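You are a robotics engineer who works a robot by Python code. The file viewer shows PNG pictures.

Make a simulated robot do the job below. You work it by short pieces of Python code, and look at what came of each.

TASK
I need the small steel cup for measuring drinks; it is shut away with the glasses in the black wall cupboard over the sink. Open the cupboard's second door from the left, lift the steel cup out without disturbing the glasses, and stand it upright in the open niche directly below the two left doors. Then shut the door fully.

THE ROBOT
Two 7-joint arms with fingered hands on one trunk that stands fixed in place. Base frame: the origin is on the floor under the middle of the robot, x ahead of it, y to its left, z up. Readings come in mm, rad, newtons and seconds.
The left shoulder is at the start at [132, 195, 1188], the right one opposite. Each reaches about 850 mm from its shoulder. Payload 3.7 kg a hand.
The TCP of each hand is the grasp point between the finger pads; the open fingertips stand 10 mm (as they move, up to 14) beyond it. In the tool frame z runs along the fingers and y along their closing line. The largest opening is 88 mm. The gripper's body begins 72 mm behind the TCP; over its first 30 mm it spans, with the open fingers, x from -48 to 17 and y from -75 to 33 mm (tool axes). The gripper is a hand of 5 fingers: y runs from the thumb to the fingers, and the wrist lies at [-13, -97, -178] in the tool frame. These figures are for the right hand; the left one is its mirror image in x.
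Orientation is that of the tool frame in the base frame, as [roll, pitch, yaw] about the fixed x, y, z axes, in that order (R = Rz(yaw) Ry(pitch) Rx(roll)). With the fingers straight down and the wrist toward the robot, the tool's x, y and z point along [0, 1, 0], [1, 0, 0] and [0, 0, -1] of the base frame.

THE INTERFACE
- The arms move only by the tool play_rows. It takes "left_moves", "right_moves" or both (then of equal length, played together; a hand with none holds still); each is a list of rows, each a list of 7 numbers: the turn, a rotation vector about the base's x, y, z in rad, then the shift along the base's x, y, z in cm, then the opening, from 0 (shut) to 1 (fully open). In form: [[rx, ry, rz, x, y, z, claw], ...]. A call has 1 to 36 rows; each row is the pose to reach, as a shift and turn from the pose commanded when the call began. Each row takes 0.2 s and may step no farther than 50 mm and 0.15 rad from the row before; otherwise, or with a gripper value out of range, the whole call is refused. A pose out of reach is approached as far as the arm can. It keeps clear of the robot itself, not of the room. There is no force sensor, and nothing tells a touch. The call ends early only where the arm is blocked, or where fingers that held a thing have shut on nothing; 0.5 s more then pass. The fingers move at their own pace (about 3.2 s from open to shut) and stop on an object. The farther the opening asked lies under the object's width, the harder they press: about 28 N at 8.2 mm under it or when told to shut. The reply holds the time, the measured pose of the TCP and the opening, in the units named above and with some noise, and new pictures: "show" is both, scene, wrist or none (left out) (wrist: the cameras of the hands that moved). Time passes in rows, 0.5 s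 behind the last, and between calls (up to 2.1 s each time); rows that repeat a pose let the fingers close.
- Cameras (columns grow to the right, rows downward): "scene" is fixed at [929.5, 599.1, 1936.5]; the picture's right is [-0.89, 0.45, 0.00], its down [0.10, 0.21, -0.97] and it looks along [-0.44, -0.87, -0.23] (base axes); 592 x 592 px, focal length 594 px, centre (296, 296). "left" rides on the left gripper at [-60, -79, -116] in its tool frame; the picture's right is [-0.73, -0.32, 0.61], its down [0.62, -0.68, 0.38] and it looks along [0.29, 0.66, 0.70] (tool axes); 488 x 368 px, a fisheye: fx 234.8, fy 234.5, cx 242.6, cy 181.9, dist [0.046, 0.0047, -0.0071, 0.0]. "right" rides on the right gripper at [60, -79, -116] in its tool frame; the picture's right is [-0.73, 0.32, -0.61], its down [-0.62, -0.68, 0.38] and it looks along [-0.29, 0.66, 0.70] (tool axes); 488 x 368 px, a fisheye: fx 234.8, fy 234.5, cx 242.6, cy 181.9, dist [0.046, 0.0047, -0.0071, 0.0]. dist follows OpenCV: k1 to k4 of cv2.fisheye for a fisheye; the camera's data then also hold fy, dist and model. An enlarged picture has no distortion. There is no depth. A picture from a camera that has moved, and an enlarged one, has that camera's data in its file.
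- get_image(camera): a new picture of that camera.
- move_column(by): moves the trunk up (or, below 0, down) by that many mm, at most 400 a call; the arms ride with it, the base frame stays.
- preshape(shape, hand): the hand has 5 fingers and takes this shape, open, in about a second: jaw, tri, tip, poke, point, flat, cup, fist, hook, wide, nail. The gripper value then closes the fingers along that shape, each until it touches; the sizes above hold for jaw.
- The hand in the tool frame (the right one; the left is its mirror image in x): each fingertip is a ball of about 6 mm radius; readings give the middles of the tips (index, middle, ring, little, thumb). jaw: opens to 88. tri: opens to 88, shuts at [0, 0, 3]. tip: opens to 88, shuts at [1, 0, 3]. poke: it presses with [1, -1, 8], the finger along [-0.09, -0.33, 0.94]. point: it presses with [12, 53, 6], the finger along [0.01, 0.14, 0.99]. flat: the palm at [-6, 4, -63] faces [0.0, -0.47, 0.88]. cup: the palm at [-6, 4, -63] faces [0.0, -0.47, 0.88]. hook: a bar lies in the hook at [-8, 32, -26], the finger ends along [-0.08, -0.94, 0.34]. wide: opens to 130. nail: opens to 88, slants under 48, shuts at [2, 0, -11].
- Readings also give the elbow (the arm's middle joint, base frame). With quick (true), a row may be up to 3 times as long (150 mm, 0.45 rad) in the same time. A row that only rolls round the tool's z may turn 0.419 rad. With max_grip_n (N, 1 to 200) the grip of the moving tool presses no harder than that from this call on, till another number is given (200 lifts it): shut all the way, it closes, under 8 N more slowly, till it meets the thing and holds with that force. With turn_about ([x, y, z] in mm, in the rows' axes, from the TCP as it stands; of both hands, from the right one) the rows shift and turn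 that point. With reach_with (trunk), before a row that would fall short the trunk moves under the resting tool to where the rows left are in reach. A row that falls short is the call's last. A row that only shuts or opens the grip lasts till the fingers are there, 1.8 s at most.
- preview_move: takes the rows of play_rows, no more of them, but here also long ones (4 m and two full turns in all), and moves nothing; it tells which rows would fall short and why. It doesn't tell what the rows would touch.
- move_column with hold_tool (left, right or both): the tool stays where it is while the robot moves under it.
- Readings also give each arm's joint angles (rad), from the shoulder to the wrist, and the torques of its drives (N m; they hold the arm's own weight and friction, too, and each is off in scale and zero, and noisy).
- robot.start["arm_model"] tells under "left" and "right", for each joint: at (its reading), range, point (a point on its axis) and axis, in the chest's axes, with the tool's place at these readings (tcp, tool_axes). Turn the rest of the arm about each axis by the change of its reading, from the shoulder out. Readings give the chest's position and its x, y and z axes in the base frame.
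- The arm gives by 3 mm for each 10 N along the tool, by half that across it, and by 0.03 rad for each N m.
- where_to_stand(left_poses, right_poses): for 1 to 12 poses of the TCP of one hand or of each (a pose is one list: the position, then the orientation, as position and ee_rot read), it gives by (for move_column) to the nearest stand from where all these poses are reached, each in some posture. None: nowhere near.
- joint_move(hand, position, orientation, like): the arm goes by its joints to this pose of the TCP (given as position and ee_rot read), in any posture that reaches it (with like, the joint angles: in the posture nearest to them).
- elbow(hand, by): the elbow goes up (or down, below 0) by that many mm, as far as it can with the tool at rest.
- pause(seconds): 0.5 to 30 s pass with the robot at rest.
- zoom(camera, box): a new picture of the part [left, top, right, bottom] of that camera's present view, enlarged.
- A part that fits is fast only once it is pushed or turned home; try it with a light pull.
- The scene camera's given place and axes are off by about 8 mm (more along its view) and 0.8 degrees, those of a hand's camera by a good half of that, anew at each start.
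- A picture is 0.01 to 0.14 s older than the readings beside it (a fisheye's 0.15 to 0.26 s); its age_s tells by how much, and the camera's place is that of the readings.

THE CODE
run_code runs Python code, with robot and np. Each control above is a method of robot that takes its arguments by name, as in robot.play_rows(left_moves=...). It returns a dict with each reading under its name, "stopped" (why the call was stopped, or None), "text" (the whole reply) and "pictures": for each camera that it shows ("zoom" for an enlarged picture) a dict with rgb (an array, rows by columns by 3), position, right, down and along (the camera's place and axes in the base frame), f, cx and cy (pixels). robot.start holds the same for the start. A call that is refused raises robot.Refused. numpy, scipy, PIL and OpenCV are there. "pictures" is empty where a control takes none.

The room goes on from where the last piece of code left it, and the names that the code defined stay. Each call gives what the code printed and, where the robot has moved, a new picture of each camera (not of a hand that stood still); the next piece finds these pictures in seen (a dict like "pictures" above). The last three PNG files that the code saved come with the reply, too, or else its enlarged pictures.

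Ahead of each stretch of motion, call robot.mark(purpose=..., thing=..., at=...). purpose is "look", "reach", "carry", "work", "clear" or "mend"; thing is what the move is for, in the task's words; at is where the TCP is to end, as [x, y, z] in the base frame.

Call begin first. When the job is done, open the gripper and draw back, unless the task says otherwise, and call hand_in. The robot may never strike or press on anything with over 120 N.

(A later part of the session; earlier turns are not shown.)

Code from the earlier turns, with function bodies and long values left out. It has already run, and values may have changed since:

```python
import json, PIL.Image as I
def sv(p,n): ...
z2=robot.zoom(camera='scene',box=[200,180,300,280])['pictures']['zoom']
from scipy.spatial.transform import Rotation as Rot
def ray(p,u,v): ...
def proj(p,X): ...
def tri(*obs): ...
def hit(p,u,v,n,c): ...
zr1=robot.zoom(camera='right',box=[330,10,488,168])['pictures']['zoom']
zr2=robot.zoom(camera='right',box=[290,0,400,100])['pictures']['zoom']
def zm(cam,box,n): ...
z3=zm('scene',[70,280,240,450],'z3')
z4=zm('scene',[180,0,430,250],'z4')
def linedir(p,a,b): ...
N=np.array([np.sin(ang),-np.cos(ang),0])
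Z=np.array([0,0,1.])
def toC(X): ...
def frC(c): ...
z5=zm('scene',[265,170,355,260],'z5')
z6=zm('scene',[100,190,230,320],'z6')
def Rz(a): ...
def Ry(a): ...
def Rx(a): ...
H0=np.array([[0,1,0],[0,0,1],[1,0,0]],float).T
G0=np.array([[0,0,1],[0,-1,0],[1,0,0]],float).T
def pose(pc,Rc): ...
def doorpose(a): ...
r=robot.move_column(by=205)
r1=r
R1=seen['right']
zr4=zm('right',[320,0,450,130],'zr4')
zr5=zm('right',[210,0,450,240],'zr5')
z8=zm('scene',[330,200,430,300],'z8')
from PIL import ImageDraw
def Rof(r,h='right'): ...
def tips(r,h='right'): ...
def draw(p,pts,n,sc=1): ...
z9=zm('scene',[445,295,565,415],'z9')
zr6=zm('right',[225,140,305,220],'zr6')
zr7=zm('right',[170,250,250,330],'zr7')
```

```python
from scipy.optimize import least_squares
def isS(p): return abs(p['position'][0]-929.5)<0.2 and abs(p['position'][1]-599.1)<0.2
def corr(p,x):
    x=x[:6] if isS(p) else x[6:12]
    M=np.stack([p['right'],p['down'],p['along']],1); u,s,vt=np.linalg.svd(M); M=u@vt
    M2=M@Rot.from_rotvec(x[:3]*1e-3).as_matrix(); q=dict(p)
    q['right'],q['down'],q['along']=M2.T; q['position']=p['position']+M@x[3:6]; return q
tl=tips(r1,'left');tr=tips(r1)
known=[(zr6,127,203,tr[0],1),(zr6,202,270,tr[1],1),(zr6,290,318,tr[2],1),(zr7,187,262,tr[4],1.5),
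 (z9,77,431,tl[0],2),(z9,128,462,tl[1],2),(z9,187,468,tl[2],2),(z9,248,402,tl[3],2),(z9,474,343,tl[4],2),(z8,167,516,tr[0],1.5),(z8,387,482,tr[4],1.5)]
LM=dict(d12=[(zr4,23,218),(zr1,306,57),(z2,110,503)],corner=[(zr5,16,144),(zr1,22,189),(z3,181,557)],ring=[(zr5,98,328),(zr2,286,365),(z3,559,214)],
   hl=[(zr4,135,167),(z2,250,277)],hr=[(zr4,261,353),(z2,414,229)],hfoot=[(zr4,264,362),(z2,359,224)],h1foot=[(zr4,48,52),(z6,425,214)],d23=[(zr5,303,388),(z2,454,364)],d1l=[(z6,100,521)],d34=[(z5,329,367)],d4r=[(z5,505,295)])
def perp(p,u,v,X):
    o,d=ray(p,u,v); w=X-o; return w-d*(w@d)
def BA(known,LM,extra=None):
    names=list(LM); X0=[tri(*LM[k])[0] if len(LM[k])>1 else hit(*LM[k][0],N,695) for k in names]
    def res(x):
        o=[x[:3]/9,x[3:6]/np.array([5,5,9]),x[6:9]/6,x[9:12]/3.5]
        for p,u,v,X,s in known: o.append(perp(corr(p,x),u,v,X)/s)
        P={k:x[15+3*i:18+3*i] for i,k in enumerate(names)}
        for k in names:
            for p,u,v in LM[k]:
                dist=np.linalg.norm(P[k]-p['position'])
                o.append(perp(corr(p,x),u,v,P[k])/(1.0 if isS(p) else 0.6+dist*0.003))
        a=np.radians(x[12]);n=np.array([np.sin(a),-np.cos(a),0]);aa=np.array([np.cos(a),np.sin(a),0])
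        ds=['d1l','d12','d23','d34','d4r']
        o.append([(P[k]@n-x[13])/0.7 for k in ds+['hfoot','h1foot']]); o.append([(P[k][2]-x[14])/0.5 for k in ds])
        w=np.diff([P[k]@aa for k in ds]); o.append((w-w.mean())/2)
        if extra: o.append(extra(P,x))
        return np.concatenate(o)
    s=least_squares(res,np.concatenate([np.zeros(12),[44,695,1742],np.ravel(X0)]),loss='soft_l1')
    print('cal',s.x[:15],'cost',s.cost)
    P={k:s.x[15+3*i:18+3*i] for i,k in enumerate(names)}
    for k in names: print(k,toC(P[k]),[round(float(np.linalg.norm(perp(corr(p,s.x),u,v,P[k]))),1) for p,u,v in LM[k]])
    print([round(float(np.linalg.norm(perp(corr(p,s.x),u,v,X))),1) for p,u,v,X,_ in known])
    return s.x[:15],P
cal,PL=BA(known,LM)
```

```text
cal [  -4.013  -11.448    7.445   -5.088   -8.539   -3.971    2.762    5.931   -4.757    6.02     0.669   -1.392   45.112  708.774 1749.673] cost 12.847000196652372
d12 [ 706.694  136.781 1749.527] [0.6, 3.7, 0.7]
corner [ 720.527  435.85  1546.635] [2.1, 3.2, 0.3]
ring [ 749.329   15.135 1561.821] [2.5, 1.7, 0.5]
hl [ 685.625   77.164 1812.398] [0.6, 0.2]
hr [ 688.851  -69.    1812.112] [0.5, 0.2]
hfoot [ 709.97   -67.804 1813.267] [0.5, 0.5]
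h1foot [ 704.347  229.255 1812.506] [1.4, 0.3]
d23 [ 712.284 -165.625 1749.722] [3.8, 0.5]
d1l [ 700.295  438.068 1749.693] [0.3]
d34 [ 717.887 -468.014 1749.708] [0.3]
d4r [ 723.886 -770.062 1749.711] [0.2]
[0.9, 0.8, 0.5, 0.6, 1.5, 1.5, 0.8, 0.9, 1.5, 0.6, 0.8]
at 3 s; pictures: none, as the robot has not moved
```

```python
ang=np.radians(45)
A=np.array([np.cos(ang),np.sin(ang),0]);N=np.array([np.sin(ang),-np.cos(ang),0]);RC=np.stack([N,A,Z],1)
for k in PL: print(k,toC(PL[k]))
C=lambda p: corr(p,cal)
zh=PL['hfoot'][2]
print([toC(hit(C(z2),u,v,N,709)) for u,v in [(177,277),(359,224)]])
print([toC(hit(C(z2),u,v,Z,1813.3)) for u,v in [(177,277),(275,272),(340,251),(405,232),(359,224)]])
print([toC(hit(C(z6),u,v,N,709)) for u,v in [(190,282),(425,214)]])
print([toC(hit(C(z6),u,v,Z,1813.3)) for u,v in [(190,282),(290,276),(380,247),(465,222),(425,214)]])
AM=robot.start['arm_model']['right']
def fk(q,r):
    T=np.eye(3);t=np.zeros(3);pts=[]
    for i in range(7):
        p=np.array(AM['point'][i]);a=np.array(AM['axis'][i]);a=a/np.linalg.norm(a)
        pts.append(T@p+t)
        Rr=Rot.from_rotvec(a*(q[i]-AM['at'][i])).as_matrix()
        t=t+T@(p-Rr@p);T=T@Rr
    Ch=np.array(r['chest axes']).T;cp=np.array(r['chest position'])
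    return RC.T@(Ch@(T@np.array(AM['tcp'])+t)+cp), RC.T@Ch@T@np.array(AM['tool_axes']).T, [RC.T@(Ch@p+cp) for p in pts]
def cur(r): return toC(np.array(r['right_position'])),RC.T@Rof(r)
print(fk(r1['right_joint angles'],r1),cur(r1))
lo,hi=np.array(AM['range']).T
def ik(p,Rm,q0,r,w=0.5):
    q0=np.clip(q0,lo+1e-3,hi-1e-3)
    def f(q):
        P,Rr,_=fk(q,r); return np.concatenate([P-p,300*Rot.from_matrix(Rr@Rm.T).as_rotvec(),w*(q-q0)])
    s=least_squares(f,q0,bounds=(lo,hi)); return s.x,np.linalg.norm(s.fun[:6])
def rows_of(path,c0):
    return [list(map(float,RC@Rot.from_matrix(Rm@c0[1].T).as_rotvec()))+list(map(float,RC@(np.array(p)-c0[0])/10))+[float(g)] for p,Rm,g in path]
from scipy.interpolate import CubicSpline,PchipInterpolator
from scipy.spatial.transform import RotationSpline
def smooth(way,vs=35,ws=0.11,n=None):
    P=np.array([w[0] for w in way],float);Rs=Rot.from_matrix(np.array([w[1] for w in way]));G=np.array([w[2] for w in way],float)
    d=[max(np.linalg.norm(P[i+1]-P[i])/vs,(Rs[i+1]*Rs[i].inv()).magnitude()/ws,0.3) for i in range(len(way)-1)]
    t=np.concatenate([[0],np.cumsum(d)]); n=n or int(np.ceil(t[-1]))+2
    sp=np.minimum(1,np.minimum(np.arange(1,n+1),np.arange(n,0,-1))/3.); s=np.cumsum(sp)/sp.sum()*t[-1]; s=np.minimum(s,t[-1])
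    rv=(Rs*Rs[0].inv()).as_rotvec()
    f=PchipInterpolator(t,np.column_stack([P,rv,G]))(s)
    return [(x[:3],(Rot.from_rotvec(x[3:6])*Rs[0]).as_matrix(),float(np.clip(x[6],0,1))) for x in f]
cmd=list(cur(r1))+[1.0]; last=r1
def steps(path):
    pp=[cmd]+list(path)
    return len(path),max(np.linalg.norm(pp[i+1][0]-pp[i][0]) for i in range(len(path))),max(Rot.from_matrix(pp[i+1][1]@pp[i][1].T).magnitude() for i in range(len(path)))
def sim(path,every=3):
    q=np.array(last['right_joint angles'])
    for i,(p,Rm,g) in enumerate(path):
        q,e=ik(p,Rm,q,last); pts=fk(q,last)[2]
        if i%every==0 or i==len(path)-1 or e>1: print(i,p.round(),q.round(2),round(e,1),'el',pts[3].round(),'wr',pts[5].round())
def prev(path): print(steps(path)); print(robot.preview_move(right_moves=rows_of(path,cmd))['text'])
def play(path,**k):
    global cmd,last
    r=robot.play_rows(right_moves=rows_of(path,cmd),**k); last=r; cmd=[np.array(path[-1][0],float),path[-1][1],path[-1][2]]
    rep(r); return r
def rep(r):
    p,Rm=cur(r)
    print('stopped',r['stopped'],'t',r['clock'],'pos',p.round(1),'err',(p-cmd[0]).round(1),Rot.from_matrix(Rm@cmd[1].T).as_rotvec().round(3),'grip',r['right_grip_width'])
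    print(' q',r['right_joint angles'],'tq',r['right_joint torques'],'el',toC(np.array(r['right_elbow'])).round(),'chest',r['chest position']);print(' tips',r['right_fingertips'])
path=smooth([cmd,([600,20,1812],H0,0.6)])
sim(path);prev(path)
```

```text
d12 [ 708.973  124.427 1749.527]
corner [ 728.024  423.209 1546.635]
ring [ 749.479    2.055 1561.821]
hl [ 686.867   65.187 1812.398]
hr [ 687.542  -81.012 1812.112]
hfoot [ 708.678  -80.185 1813.267]
h1foot [ 708.24   216.928 1812.506]
d23 [ 709.285 -178.031 1749.722]
d1l [ 707.834  425.779 1749.693]
d34 [ 709.61  -480.472 1749.708]
d4r [ 710.336 -782.578 1749.711]
[array([ 709.   ,   71.888, 1812.373]), array([ 709.   ,  -82.339, 1813.035])]
[array([ 705.726,   78.923, 1813.3  ]), array([ 680.778,   59.362, 1813.3  ]), array([ 682.728,    0.107, 1813.3  ]), array([ 682.554,  -59.307, 1813.3  ]), array([ 708.061,  -80.013, 1813.3  ])]
[array([ 709.   ,  367.84 , 1811.868]), array([ 709.   ,  215.207, 1812.496])]
[array([ 703.961,  375.504, 1813.3  ]), array([ 679.985,  357.202, 1813.3  ]), array([ 682.537,  295.953, 1813.3  ]), array([ 682.476,  235.359, 1813.3  ]), array([ 706.158,  220.45 , 1813.3  ])]
(array([ 475.914, -167.043, 1667.341]), array([[-0.706,  0.708, -0.   ],
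       [ 0.708,  0.706, -0.   ],
       [ 0.   , -0.   , -1.   ]]), [array([ 124.734,  -51.195, 1398.512]), array([ 174.231, -100.692, 1398.54 ]), array([ 211.639, -180.796, 1445.024]), array([ 306.754, -350.355, 1576.704]), array([ 348.396, -334.543, 1669.325]), array([ 416.197, -244.31 , 1845.125]), array([ 439.588, -220.969, 1801.182])]) (array([ 475.671, -166.806, 1667.7  ]), array([[-0.708,  0.706,  0.002],
       [ 0.706,  0.708, -0.003],
       [-0.003, -0.001, -1.   ]]))
0 [ 478. -163. 1671.] [ 0.59  2.16  0.41  1.42  2.12 -1.9   0.09] 0.0 el [ 306. -351. 1577.] wr [ 412. -241. 1846.]
3 [ 499. -132. 1695.] [ 0.61  2.16  0.43  1.54  1.97 -1.67  0.19] 0.0 el [ 302. -354. 1575.] wr [ 385. -217. 1839.]
6 [ 522.  -97. 1722.] [ 0.63  2.15  0.43  1.7   1.73 -1.41  0.38] 0.0 el [ 302. -356. 1572.] wr [ 365. -181. 1818.]
9 [ 546.  -62. 1749.] [ 0.59  2.16  0.41  1.86  1.38 -1.21  0.66] 0.0 el [ 305. -352. 1576.] wr [ 360. -134. 1788.]
12 [ 569.  -27. 1776.] [ 0.46  2.18  0.42  1.95  0.91 -1.13  1.03] 0.0 el [ 317. -333. 1591.] wr [ 374.  -78. 1754.]
15 [ 592.    8. 1803.] [ 0.23  2.24  0.46  1.95  0.42 -1.22  1.4 ] 0.0 el [ 338. -295. 1615.] wr [ 407.  -15. 1724.]
17 [ 600.   20. 1812.] [ 0.14  2.27  0.47  1.92  0.28 -1.28  1.51] 0.0 el [ 345. -277. 1625.] wr [ 422.    7. 1715.]
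(18, np.float64(16.674377043068485), 0.10735257468213552)
every row is in reach
right fingertips at the last pose, as now bent (base frame): [[443.0, -409.0, 1861.0], [434.0, -419.0, 1862.0], [422.0, -427.0, 1862.0], [402.0, -425.0, 1860.0], [439.0, -411.0, 1762.0]]
at 3 s; pictures: scene
```

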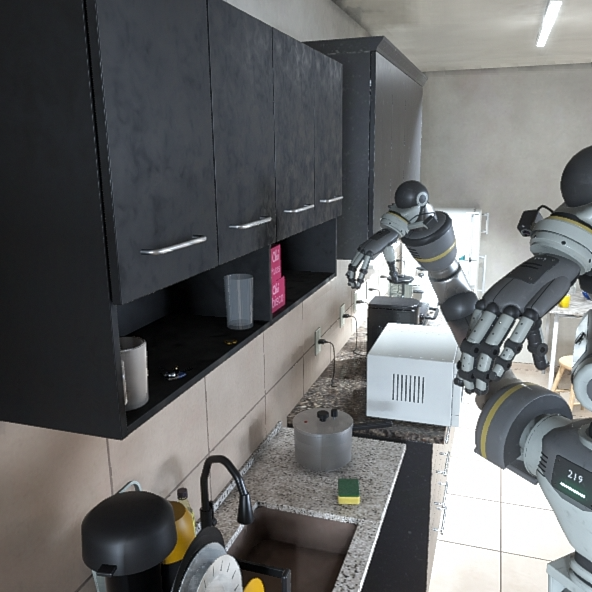

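```python
path=smooth([cmd,([625,15,1813],H0,0.55)])
robot.mark(purpose='reach',thing="handle of the cupboard's second door",at=list(map(float,frC([685,15,1813]))))
r2=play(path)
```

```text
stopped None t 6.9 pos [ 626.1   16.5 1811.4] err [ 1.1  1.5 -1.6] [ 0.    -0.002  0.003] grip 49.4
 q [0.148, 2.307, 0.384, 1.855, 0.257, -1.201, 1.592] tq [5.86, 9.84, 5.36, -4.04, -0.54, -0.02, 0.0] el [ 340. -275. 1629.] chest [31.7, 0.4, 1396.7]
 tips [[4.4, 29.9, 3.0], [-9.0, 30.1, 2.7], [-22.9, 30.2, -0.1], [-35.6, 32.8, -9.7], [0.0, -30.6, 2.5]]
at 7 s; pictures: scene, right
```

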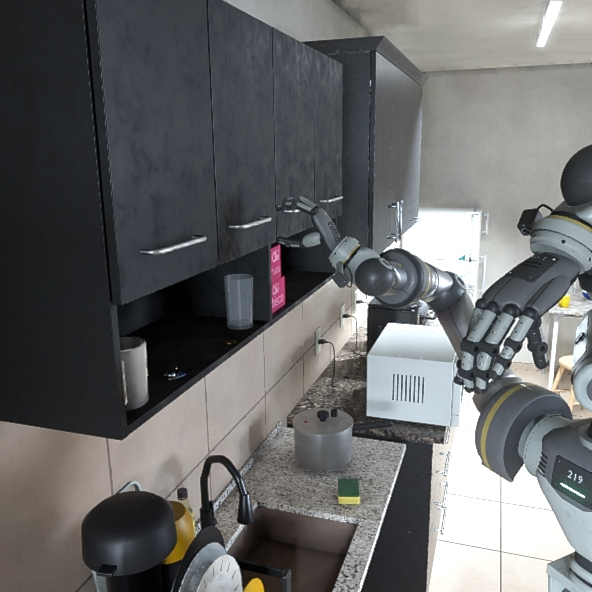

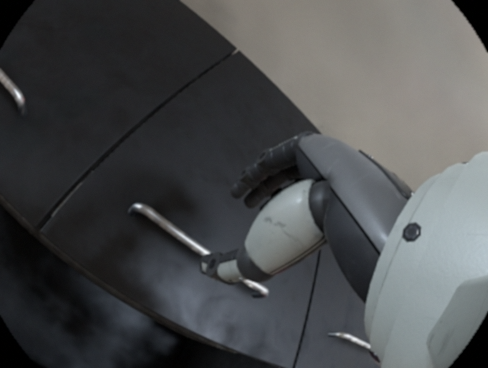

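```python
R2=seen['right']
hpts=[frC(np.array(x,float)) for x in [(709,70,1813),(709,-82,1813),(682,55,1813),(682,0,1813),(682,-65,1813),(709,124.4,1749.6),(709,-178,1749.6),(709,216,1813)]]
z10=zm('scene',[215,170,325,280],'z10'); draw(C(z10),list(tips(r2))+hpts,'z10')
zr8=zm('right',[110,160,290,340],'zr8'); draw(C(zr8),list(tips(r2))+hpts,'zr8',2)
draw(C(R2),list(tips(r2))+hpts,'b',2)
print([proj(C(z10),t) for t in tips(r2)])
```

```text
[array([345.459, 213.039]), array([359.1  , 209.049]), array([379.473, 205.445]), array([416.022, 195.644]), array([353.483, 382.093])]
at 7 s; pictures: z10.png, zr8.png, b.png
```

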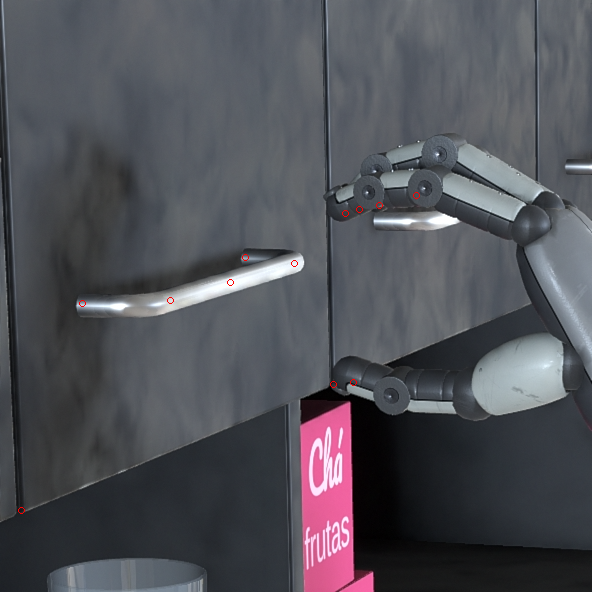

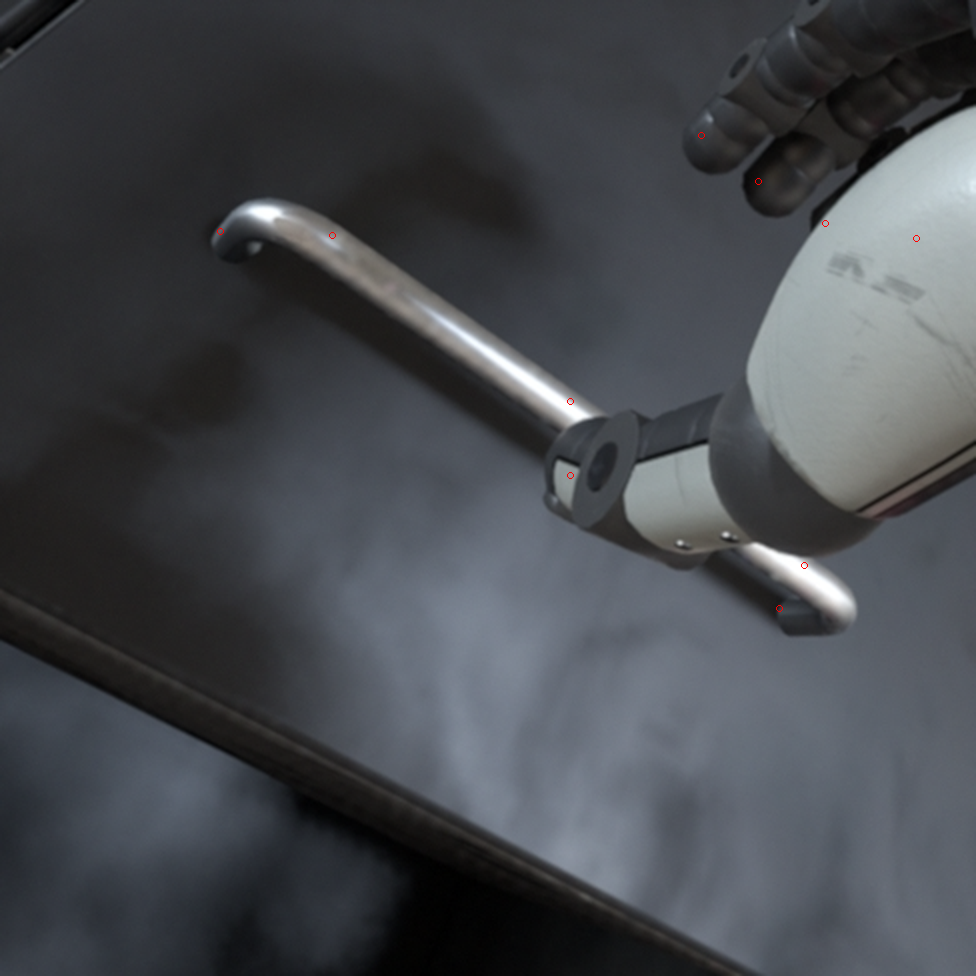

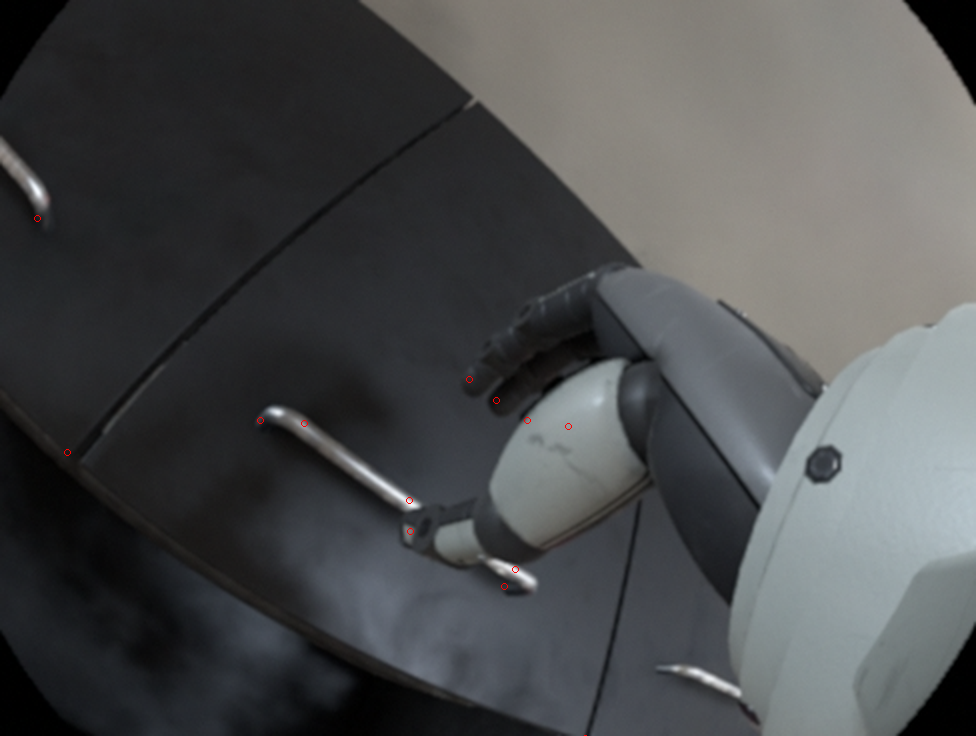

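```python
t2=tips(r2)
known+= [(zr8,357,72,t2[0],1),(zr8,388,92,t2[1],1),(z10,344,204,t2[0],1),(z10,351,373,t2[4],1)]
LM['d12'].append((R2,38.5,229.5)); LM['hfoot'].append((zr8,395,308)); LM['hlfoot']=[(zr8,117,122),(z2,178,277)]
LM['top12']=[(R2,237.5,49.5),(z4,62,-19)]; del LM['top12']
def extra(P,x):
    a=np.radians(x[12]);n=np.array([np.sin(a),-np.cos(a),0])
    return [(P['hlfoot']@n-x[13])/0.7,(P['hlfoot'][2]-P['hfoot'][2])/0.3]
cal,PL=BA(known,LM,extra)
# bar line: intersect planes of the two views
for (u,v) in [(175,128),(260,187),(390,281)]:
    n=linedir(C(z2),(275,272),(405,232)); print(toC(hit(C(zr8),u,v,n,n@C(z2)['position'])))
```

```text
cal [  -4.313  -12.267    6.223   -3.241   -7.827    1.15    -1.057   -0.341   -0.282    6.057   -0.387   -2.492   45.139  708.131 1748.108] cost 21.427410969588507
d12 [ 708.231  122.38  1748.054] [1.5, 4.5, 0.9, 1.2]
corner [ 726.425  420.796 1545.628] [2.6, 4.3, 0.3]
ring [ 748.184    1.126 1560.57 ] [3.4, 2.0, 0.7]
hl [ 685.996   64.059 1810.682] [1.0, 0.3]
hr [ 686.745  -81.439 1810.44 ] [0.9, 0.3]
hfoot [ 708.028  -81.704 1811.019] [1.7, 0.4, 0.8]
h1foot [ 707.483  214.717 1810.633] [1.0, 0.2]
d23 [ 708.692 -178.491 1748.141] [3.9, 0.6]
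d1l [ 706.993  422.609 1748.065] [0.3]
d34 [ 709.173 -479.524 1748.133] [0.3]
d4r [ 710.067 -780.205 1748.146] [0.2]
hlfoot [ 708.1     68.903 1810.982] [0.4, 0.8]
[2.0, 0.7, 1.1, 1.8, 1.4, 1.3, 0.7, 1.0, 1.8, 1.6, 0.2, 1.5, 1.9, 1.4, 1.7]
[ 681.752   52.21  1810.928]
[ 682.216   13.316 1810.979]
[ 684.901  -58.843 1810.505]
at 7 s; pictures: none, as the robot has not moved
```

```python
gp=np.array([686,15,1812.3])
path=smooth([cmd,(gp,H0,0.35)],n=6)+[(gp,H0,0.0)]
r3=play(path)
z11=zm('scene',[215,170,325,280],'z11')
zr9=zm('right',[130,130,310,310],'zr9')
```

```text
stopped None t 10.8 pos [ 688.7   14.9 1811.8] err [ 2.7 -0.1 -0.5] [-0.007  0.    -0.001] grip 2.1
 q [0.024, 2.3, 0.372, 1.677, 0.168, -1.079, 1.662] tq [8.66, 11.85, 6.8, -3.54, -0.66, -0.01, 0.27] el [ 363. -252. 1630.] chest [31.5, -0.7, 1398.5]
 tips [[4.5, 2.6, 1.2], [-7.9, 1.8, 1.5], [-23.8, 3.4, 0.0], [-36.2, 4.3, -9.5], [0.5, -6.1, 1.1]]
at 11 s; pictures: scene, right, z11.png, zr9.png
```

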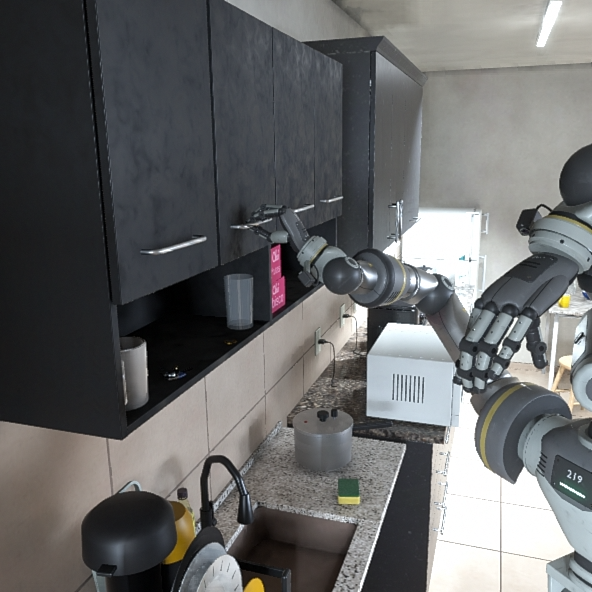

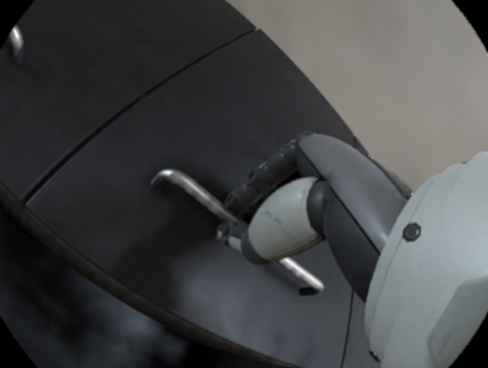

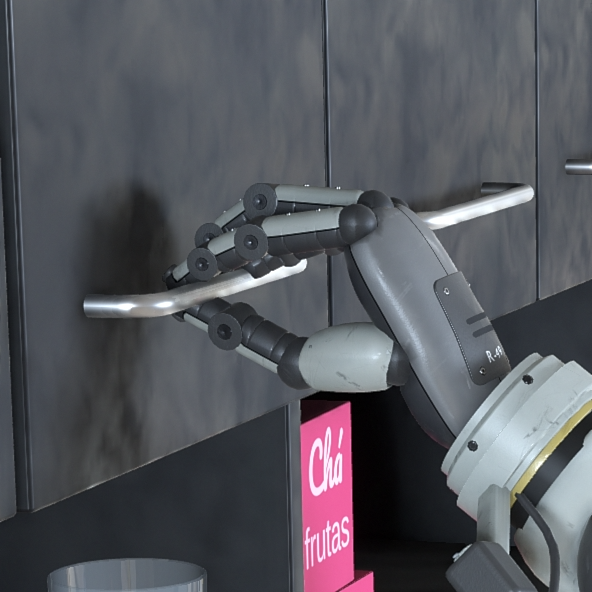

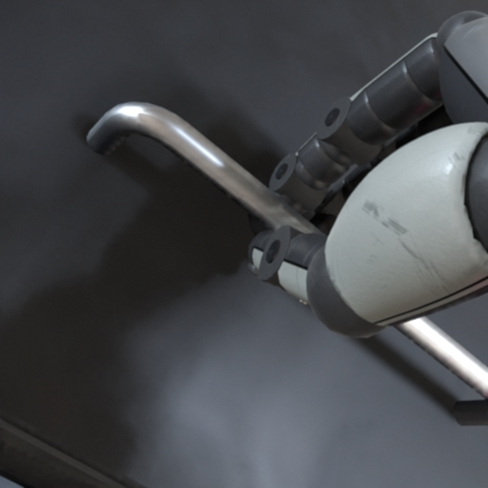

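```python
def arc(c0,hg,deg,n,g=0.0):
    sp=np.minimum(1,np.minimum(np.arange(1,n+1),np.arange(n,0,-1))/3.); s=np.cumsum(sp)/sp.sum()*deg
    hg=np.array([hg[0],hg[1],0.])
    return [(hg+Rz(a)@(c0[0]-hg),Rz(a)@c0[1],g) for a in s]
path=arc(cmd,(714,-174),95,24); sim(path); prev(path)
```

```text
0 [ 681.   14. 1812.] [ 0.05  2.29  0.37  1.7   0.17 -1.07  1.66] 0.0 el [ 361. -261. 1626.] wr [ 504.   -3. 1715.]
3 [ 644.    4. 1812.] [ 0.23  2.16  0.35  1.83  0.19 -0.91  1.62] 0.0 el [ 356. -305. 1592.] wr [ 474.  -48. 1715.]
6 [ 606.  -16. 1812.] [ 0.49  2.02  0.26  1.9   0.32 -0.68  1.52] 0.0 el [ 353. -343. 1546.] wr [ 452. -105. 1715.]
9 [ 574.  -44. 1812.] [ 0.82  2.    0.02  1.91  0.55 -0.4   1.41] 0.0 el [ 332. -373. 1515.] wr [ 443. -166. 1715.]
12 [ 548.  -79. 1812.] [ 1.01  2.14 -0.25  1.84  0.72  0.    1.48] 0.0 el [ 283. -395. 1517.] wr [ 448. -227. 1715.]
15 [ 531. -119. 1812.] [ 1.03  2.25 -0.4   1.7   0.74  0.42  1.66] 0.0 el [ 253. -401. 1525.] wr [ 467. -285. 1715.]
18 [ 523. -161. 1812.] [ 1.    2.24 -0.46  1.5   0.71  0.79  1.85] 0.0 el [ 260. -398. 1528.] wr [ 498. -338. 1715.]
21 [ 525. -204. 1812.] [ 0.89  2.16 -0.41  1.22  0.7   1.13  2.04] 0.0 el [ 293. -385. 1531.] wr [ 540. -382. 1715.]
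23 [ 528. -218. 1812.] [ 0.82  2.13 -0.36  1.11  0.71  1.24  2.11] 0.0 el [ 308. -377. 1533.] wr [ 556. -394. 1715.]
(24, np.float64(14.396326200708028), 0.07536649042702812)
every row is in reach
right fingertips at the last pose, as now bent (base frame): [[216.0, -524.0, 1814.0], [226.0, -533.0, 1814.0], [237.0, -543.0, 1816.0], [240.0, -559.0, 1816.0], [220.0, -528.0, 1806.0]]
at 11 s; pictures: scene
```

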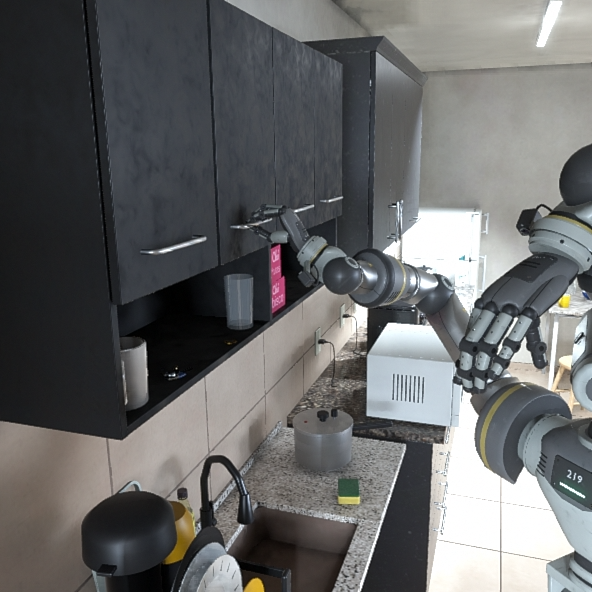

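```python
cgrasp=list(cmd)
robot.mark(purpose='work',thing="cupboard's second door from the left",at=list(map(float,frC(arc(cmd,(712,-175),88,5)[-1][0]))))
r4=play(arc(cmd,(712,-175),40,12))
z12=zm('scene',[200,150,400,350],'z12')
zr10=zm('right',[130,130,310,310],'zr10')
```

```text
stopped None t 13.8 pos [ 568.4  -46.6 1812.7] err [-1.5 -0.4  0.4] [-0.006 -0.01  -0.007] grip 1.7
 q [0.848, 1.983, 0.01, 1.906, 0.6, -0.384, 1.346] tq [3.03, 9.3, 6.29, -4.48, -0.1, -0.31, 0.36] el [ 335. -373. 1510.] chest [31.9, 0.5, 1397.5]
 tips [[4.9, -1.1, 0.3], [-7.7, -0.2, -0.1], [-22.7, 0.4, -1.0], [-34.7, 1.9, -9.7], [1.3, -5.7, 1.5]]
at 14 s; pictures: scene, right, z12.png, zr10.png
```

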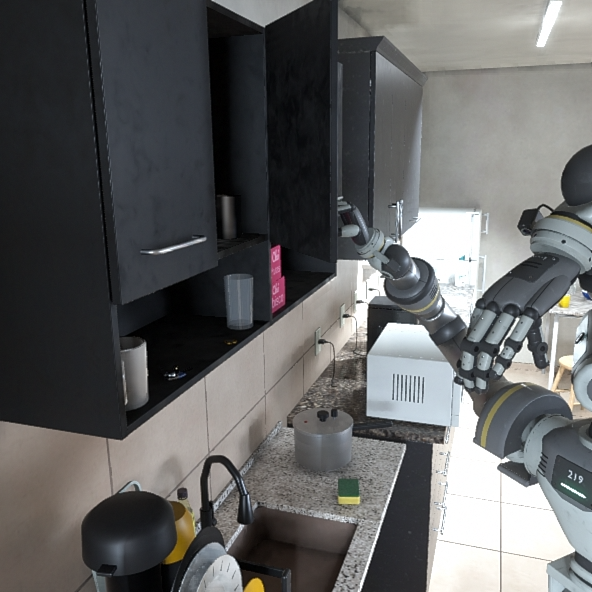

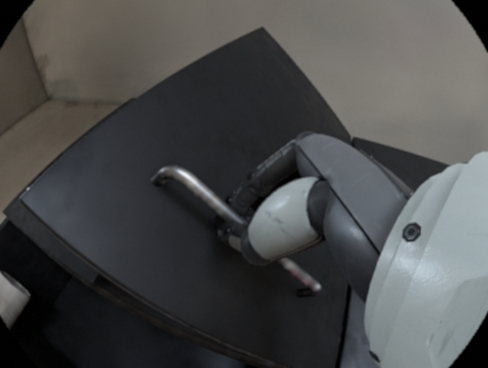

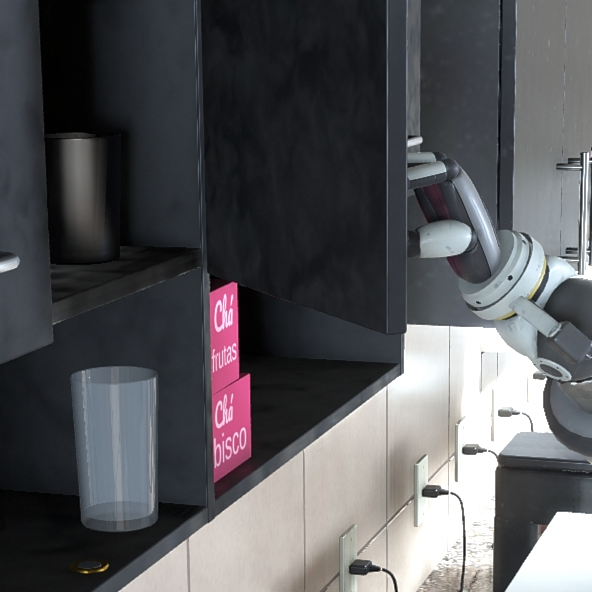

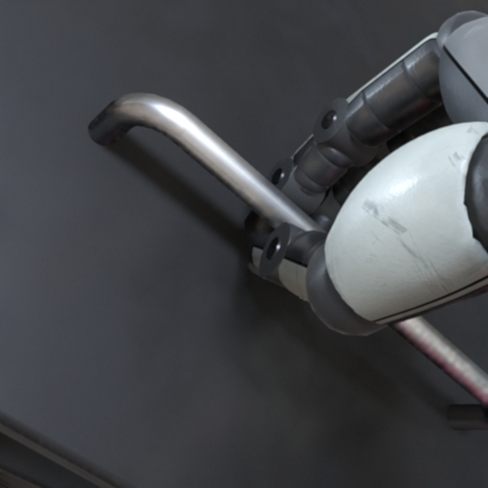

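```python
R4=seen['right']
for u,v in [(387,334),(406,333),(208,274)]: print(toC(hit(C(z12),u,v,Z,1748.1)))
X,e=tri((C(z12),406,333),(C(R4),20,199));print(toC(X),e)
def feet(p,a,b):
    f=[toC(hit(C(p),*x,Z,1811)) for x in (a,b)]; d=f[0]-f[1]; print(f,np.linalg.norm(d),np.degrees(np.arctan2(-d[0],d[1]))); return f
f0=feet(zr8,(117,122),(395,308)); f1=feet(zr9,(99,141),(458,412)); f2=feet(zr10,(101,132),(452,417))
def hingefit(f0,f2):
    d0=f0[0]-f0[1];d2=f2[0]-f2[1]; a=np.degrees(np.arctan2(d2[1],d2[0])-np.arctan2(d0[1],d0[0])); Rm=Rz(a)[:2,:2]
    m0=(f0[0]+f0[1])[:2]/2;m2=(f2[0]+f2[1])[:2]/2
    return a,np.linalg.solve(np.eye(2)-Rm,m2-Rm@m0)
print(hingefit(f0,f2),hingefit(f1,f2))
z13=zm('scene',[195,175,285,265],'z13')
I.fromarray((255*(z13['rgb']/255.)**0.5).astype('uint8')).save('z13g.png')
```

```text
[ 519.125   49.614 1748.1  ]
[ 508.773   43.134 1748.1  ]
[ 716.018 -156.163 1748.1  ]
[ 508.831   42.893 1747.939] [0.1, 0.1]
[array([ 707.427,   68.554, 1811.   ]), array([ 708.278,  -82.816, 1811.   ])] 151.37301809448104 0.32184146752033116
[array([ 706.819,   69.771, 1811.   ]), array([ 708.16,  -83.62, 1811.  ])] 153.39659309097712 0.5009809452385862
[array([ 543.685,    4.343, 1811.   ]), array([ 649.666, -108.466, 1811.   ])] 154.7831395819143 43.212191597765504
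(np.float64(42.89035013024517), array([ 709.456, -171.113])) (np.float64(42.711210652526916), array([ 709.802, -171.198]))
at 14 s; pictures: z13.png, z13g.png
```

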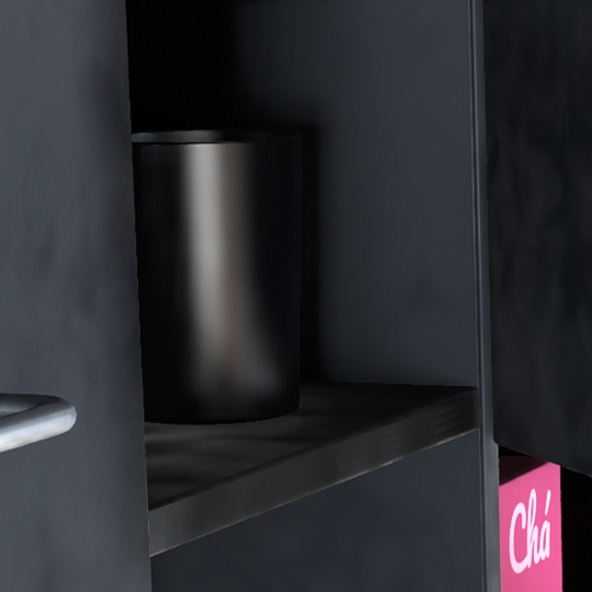

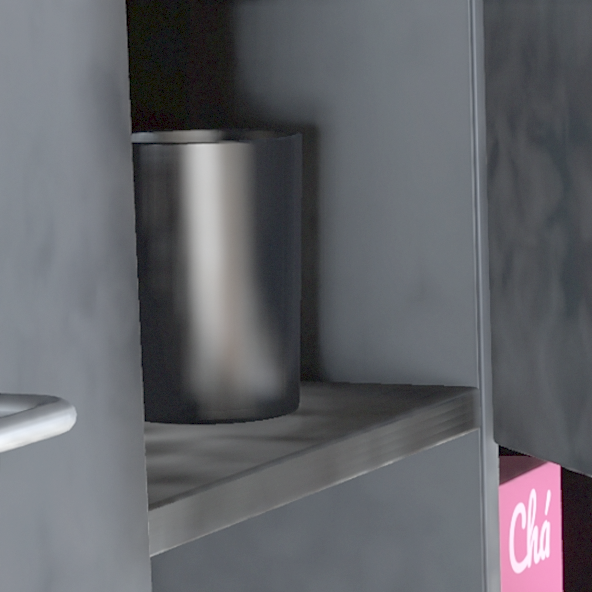

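```python
print(toC(hit(C(z13),476,388,N,726)),toC(hit(C(z13),476,429,N,726)),toC(hit(C(z13),150,512,N,726)),toC(hit(C(z13),150,556,N,726)))
print([toC(hit(C(z13),u,v,Z,1763)) for u,v in [(205,423),(299,407)]])
r5=play(arc(cmd,(709.5,-173.5),44,12))
z14=zm('scene',[200,120,440,360],'z14')
zr11=zm('right',[130,130,310,310],'zr11')
```

```text
[ 726.    -164.888 1765.906] [ 726.    -164.107 1751.877] [ 726.      89.247 1763.623] [ 726.      90.372 1751.189]
[array([ 789.068,  -81.668, 1763.   ]), array([ 774.508, -124.868, 1763.   ])]
stopped None t 16.6 pos [ 519.7 -180.6 1811.2] err [-0.9 -1.8 -1.1] [ 0.001 -0.015 -0.001] grip 0.0
 q [0.935, 2.248, -0.487, 1.386, 0.784, 0.984, 1.885] tq [-3.78, 7.85, 4.95, -0.56, 0.12, -0.14, 0.35] el [ 261. -390. 1539.] chest [31.9, -0.6, 1398.1]
 tips [[4.3, 0.0, 1.5], [-7.6, -1.9, 0.7], [-23.0, 2.2, -1.5], [-36.3, 2.6, -10.4], [-0.2, -5.7, 0.4]]
at 17 s; pictures: scene, right, z14.png, zr11.png
```

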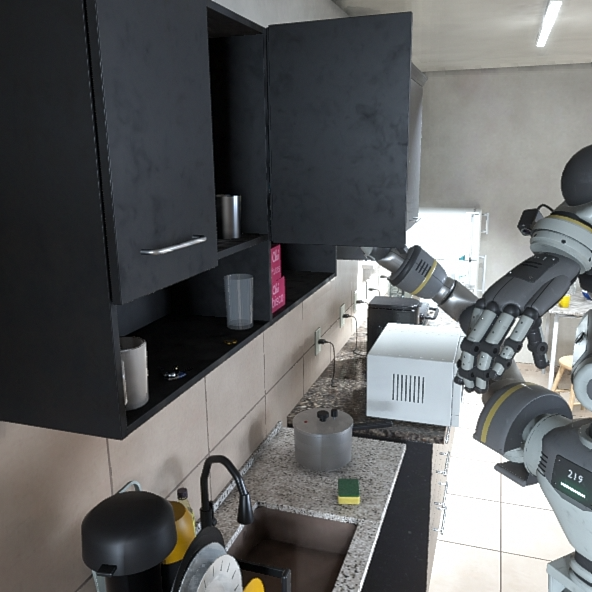

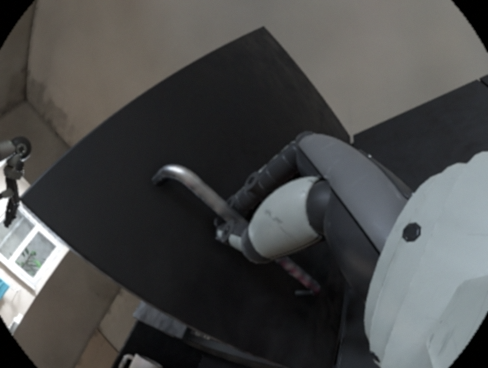

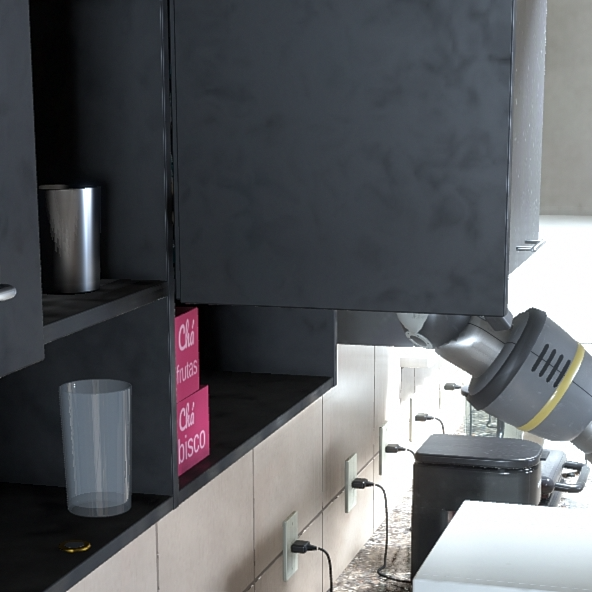

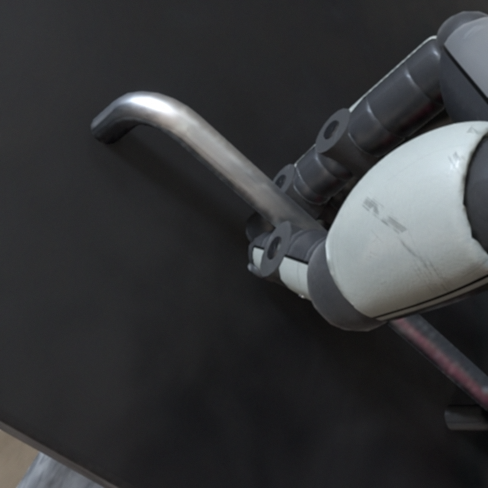

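```python
copen=list(cmd)
f3=feet(zr11,(103,130),(447,417)); print(hingefit(f0,f3))
print([toC(hit(C(z14),u,v,Z,1748.1)) for u,v in [(503,316),(177,304)]])
z15=zm('scene',[195,175,285,265],'z15')
def gam(p,n,g=0.5,sc=1):
    im=I.fromarray((255*(p['rgb']/255.)**g).astype('uint8')); im.resize((im.width*sc,im.height*sc),I.LANCZOS).save(n+'.png')
gam(z15,'z15',0.5,2)
z16=zm('scene',[130,0,390,260],'z16');gam(z16,'z16')
```

```text
[array([ 466.237, -161.667, 1811.   ]), array([ 622.355, -165.198, 1811.   ])] 156.15731976023676 88.70433143738855
(np.float64(88.38248996986822), array([ 706.463, -169.402]))
[array([ 417.422, -155.549, 1748.1  ]), array([ 708.955, -147.079, 1748.1  ])]
at 17 s; pictures: z15.png, z16.png
```

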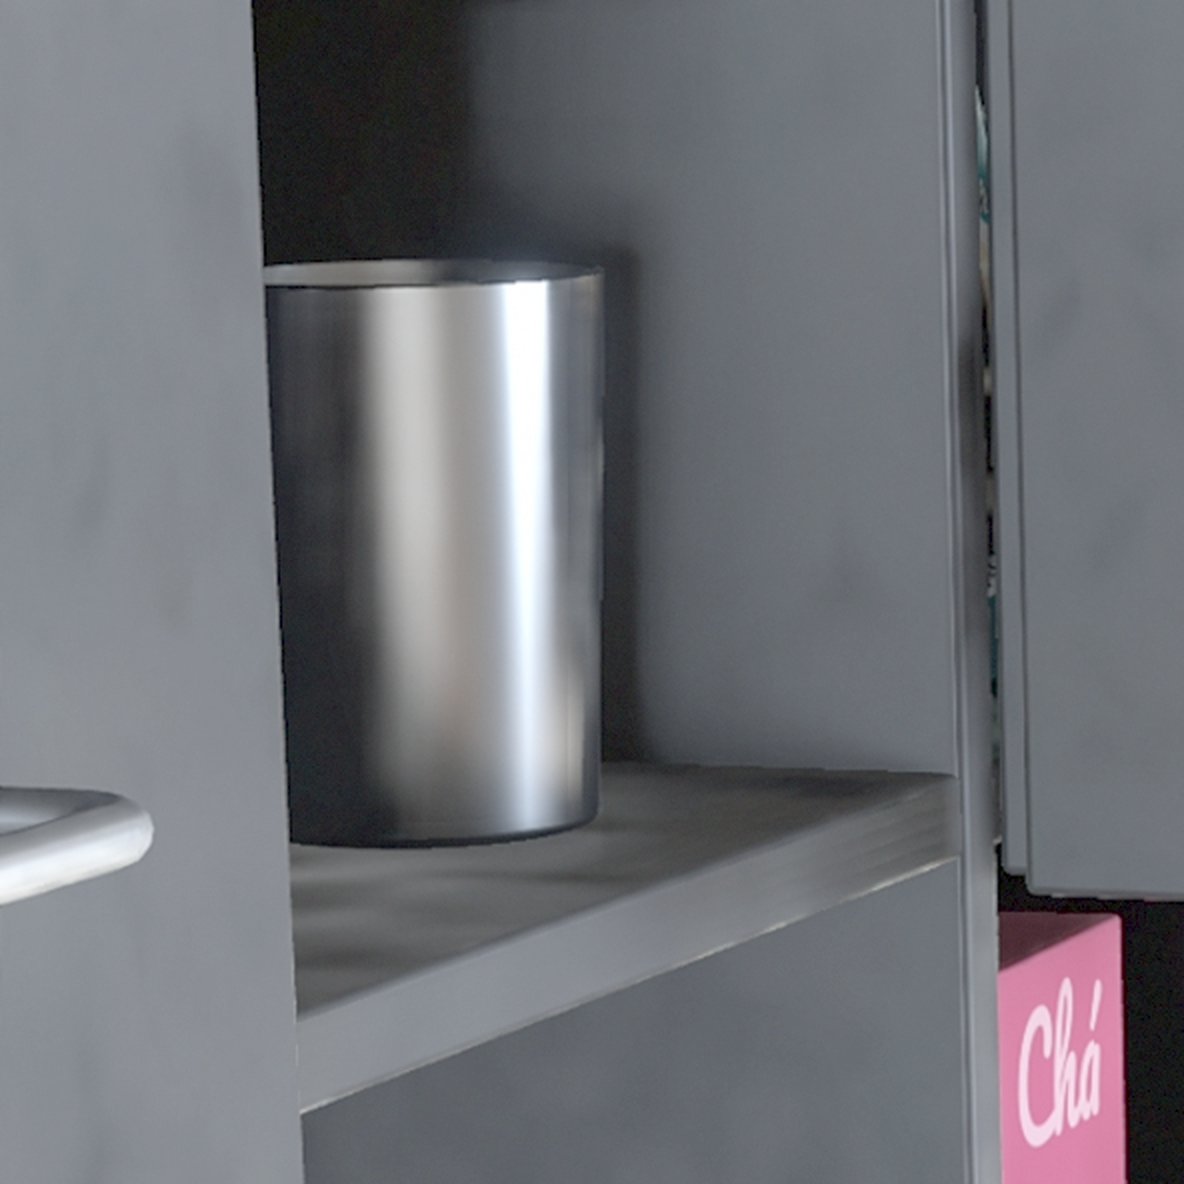

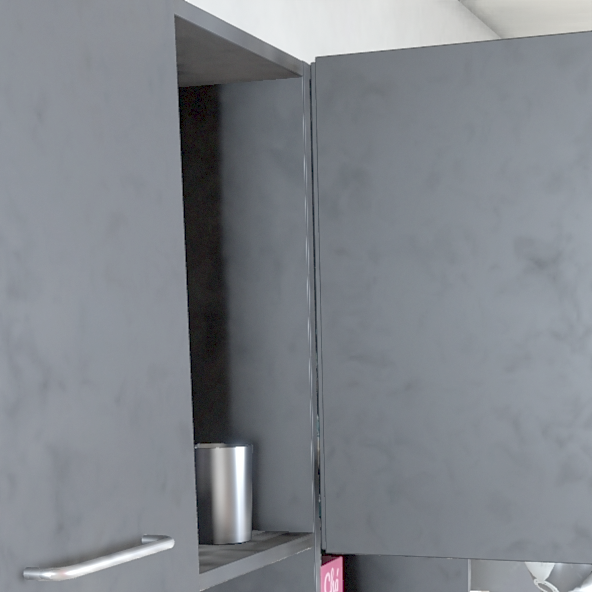

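```python
BOX=dict(door=([410,-178,1748],[712,-148,2200]),handle=([460,-200,1805],[628,-170,1817]),
 door1=([708,123,1748],[726,424,2200]),h1=([676,210,1805],[708,372,1817]),door3=([708,-800,1748],[726,-178,2200]),h3=([676,-390,1805],[708,-228,1817]),
 shelf=([726,-800,1750],[1010,424,1765]),floor=([726,-800,1545],[1010,424,1560]),div=([726,-186,1545],[1010,-165,2200]),side=([726,407,1545],[1010,424,2200]))
def spheres(q,g=1.0):
    P,Rm,pts=fk(q,last); o=6+44*g
    T=[('wrist',(-13,-97,-178),42),('flange',(-13,-55,-122),45),('palm',(-13,-25,-85),36),('palm',(-13,15,-72),35),('kn',(8,40,-62),13),('kn',(-36,40,-62),12),
       ('fi',(6,0.7*o+18,-32),11),('fi',(-37,0.7*o+18,-38),10),('tip',(5,o,3),9),('tip',(-23,o,0),9),('tip',(-36,o,-12),9),('th',(5,-33,-70),15),('th',(0,-0.7*o-14,-25),10),('th',(0,-o,2),9),('cam',(60,-79,-116),24),('cam',(66,-92,-130),25)]
    S=[(n,P+Rm@np.array(c,float),r) for n,c,r in T]
    w,e=pts[5],pts[3]
    for f,r in [(0.17,38),(0.33,53),(0.48,53),(0.62,53),(0.8,42),(1,50)]: S.append(('fore%.1f'%f,w+(e-w)*f,r))
    return S
def clear(q,g=1.0,k=1):
    o=[]
    for n,c,r in spheres(q,g):
        for b,(l,h) in BOX.items(): o.append((round(float(np.linalg.norm(c-np.clip(c,l,h))-r)),n,b))
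    return sorted(o)[:k]
def sim(path,every=2,q=None):
    q=np.array(last['right_joint angles']) if q is None else q
    for i,(p,Rm,g) in enumerate(path):
        q,e=ik(p,Rm,q,last); pts=fk(q,last)[2]
        if i%every==0 or i==len(path)-1 or e>1: print(i,np.round(p),q.round(2),round(e,1),'el',pts[3].round(),clear(q,g))
    return q
Rc=cmd[1]; zt=Rc[:,2]
way=[(cmd[0],Rc,0.4),(cmd[0]-50*zt,Rc,0.45),([495,-240,1720],Rz(72)@Rx(10)@H0,0.5),([490,-150,1660],Rz(55)@Rx(30)@H0,0.6),([510,-50,1690],Rz(35)@Rx(55)@H0,0.8),([550,-25,1780],Rz(22)@Rx(78)@H0,0.95),([620,-25,1835],Rz(15)@G0,1)]
path=[(cmd[0],Rc,0.4)]+smooth(way,vs=28)
q=sim(path,1); prev(path)
```

```text
0 [ 521. -179. 1812.] [ 0.93  2.25 -0.49  1.39  0.79  0.98  1.89] 0.0 el [ 264. -391. 1539.] [(-9, 'th', 'door')]
1 [ 520. -191. 1812.] [ 0.94  2.26 -0.5   1.36  0.78  1.01  1.92] 0.0 el [ 262. -392. 1538.] [(0, 'tip', 'door')]
2 [ 518. -213. 1812.] [ 0.94  2.26 -0.52  1.3   0.77  1.07  1.96] 0.0 el [ 260. -393. 1538.] [(12, 'th', 'handle')]
3 [ 515. -230. 1812.] [ 0.96  2.27 -0.54  1.26  0.76  1.11  1.99] 0.0 el [ 256. -395. 1537.] [(24, 'tip', 'handle')]
4 [ 508. -235. 1792.] [ 1.06  2.31 -0.65  1.37  0.76  1.06  1.96] 0.0 el [ 235. -406. 1523.] [(23, 'tip', 'handle')]
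5 [ 501. -238. 1757.] [ 1.2   2.4  -0.79  1.55  0.77  0.96  1.9 ] 0.0 el [ 200. -418. 1503.] [(32, 'tip', 'handle')]
6 [ 496. -240. 1725.] [ 1.29  2.48 -0.89  1.71  0.79  0.86  1.84] 0.0 el [ 167. -424. 1486.] [(50, 'tip', 'door')]
7 [ 494. -235. 1705.] [ 1.35  2.55 -0.94  1.83  0.82  0.75  1.8 ] 0.0 el [ 144. -425. 1475.] [(47, 'tip', 'door')]
8 [ 492. -215. 1686.] [ 1.45  2.57 -0.95  1.99  0.82  0.53  1.78] 0.0 el [ 133. -429. 1449.] [(39, 'tip', 'door')]
9 [ 491. -187. 1670.] [ 1.55  2.55 -0.94  2.16  0.87  0.26  1.72] 0.0 el [ 134. -432. 1422.] [(40, 'tip', 'door')]
10 [ 490. -160. 1661.] [ 1.69  2.47 -0.92  2.3   0.84 -0.07  1.74] 0.0 el [ 162. -435. 1387.] [(40, 'fi', 'door')]
11 [ 490. -138. 1660.] [ 1.76  2.37 -0.87  2.4   0.76 -0.37  1.84] 0.0 el [ 194. -434. 1376.] [(39, 'fi', 'door')]
12 [ 493. -115. 1664.] [ 1.75  2.26 -0.79  2.47  0.68 -0.66  1.96] 0.0 el [ 229. -431. 1386.] [(35, 'kn', 'door')]
13 [ 496.  -93. 1669.] [ 1.65  2.12 -0.66  2.51  0.64 -0.95  2.05] 0.0 el [ 271. -422. 1410.] [(31, 'kn', 'door')]
14 [ 501.  -72. 1676.] [ 1.51  1.93 -0.48  2.51  0.62 -1.26  2.08] 0.3 el [ 326. -398. 1431.] [(29, 'kn', 'door')]
15 [ 507.  -56. 1685.] [ 1.1   1.88 -0.1   2.49  0.6  -1.46  2.19] 0.0 el [ 347. -379. 1470.] [(33, 'kn', 'door')]
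16 [ 513.  -46. 1695.] [ 0.79  2.02  0.14  2.44  0.65 -1.53  2.39] 0.0 el [ 327. -371. 1524.] [(37, 'kn', 'door')]
17 [ 520.  -38. 1714.] [ 0.6   2.15  0.28  2.35  0.73 -1.58  2.54] 0.0 el [ 312. -353. 1570.] [(34, 'palm', 'door')]
18 [ 529.  -31. 1738.] [ 0.47  2.25  0.38  2.22  0.83 -1.61  2.63] 0.0 el [ 302. -330. 1606.] [(35, 'palm', 'door')]
19 [ 540.  -26. 1763.] [ 0.37  2.33  0.45  2.08  0.9  -1.63  2.68] 0.0 el [ 297. -307. 1631.] [(41, 'kn', 'door')]
20 [ 553.  -25. 1784.] [ 0.29  2.39  0.49  1.95  0.95 -1.64  2.71] 0.0 el [ 296. -288. 1648.] [(43, 'fore0.3', 'door')]
21 [ 571.  -25. 1802.] [ 0.22  2.43  0.51  1.82  0.98 -1.64  2.73] 0.0 el [ 298. -269. 1660.] [(28, 'fore0.5', 'door')]
22 [ 594.  -25. 1819.] [ 0.15  2.47  0.52  1.67  1.   -1.62  2.73] 0.0 el [ 304. -248. 1669.] [(16, 'fore0.5', 'door')]
23 [ 611.  -25. 1830.] [ 0.09  2.5   0.53  1.57  1.01 -1.6   2.73] 0.0 el [ 309. -233. 1674.] [(12, 'fore0.6', 'door')]
24 [ 620.  -25. 1835.] [ 0.06  2.51  0.54  1.51  1.01 -1.59  2.73] 0.0 el [ 312. -226. 1676.] [(7, 'fore0.6', 'door')]
(25, np.float64(35.64170809662915), 0.11588524155297639)
every row is in reach
right fingertips at the last pose, as now bent (base frame): [[422.0, -458.0, 1840.0], [422.0, -456.0, 1828.0], [419.0, -457.0, 1812.0], [410.0, -454.0, 1799.0], [424.0, -452.0, 1835.0]]
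at 17 s; pictures: scene
```

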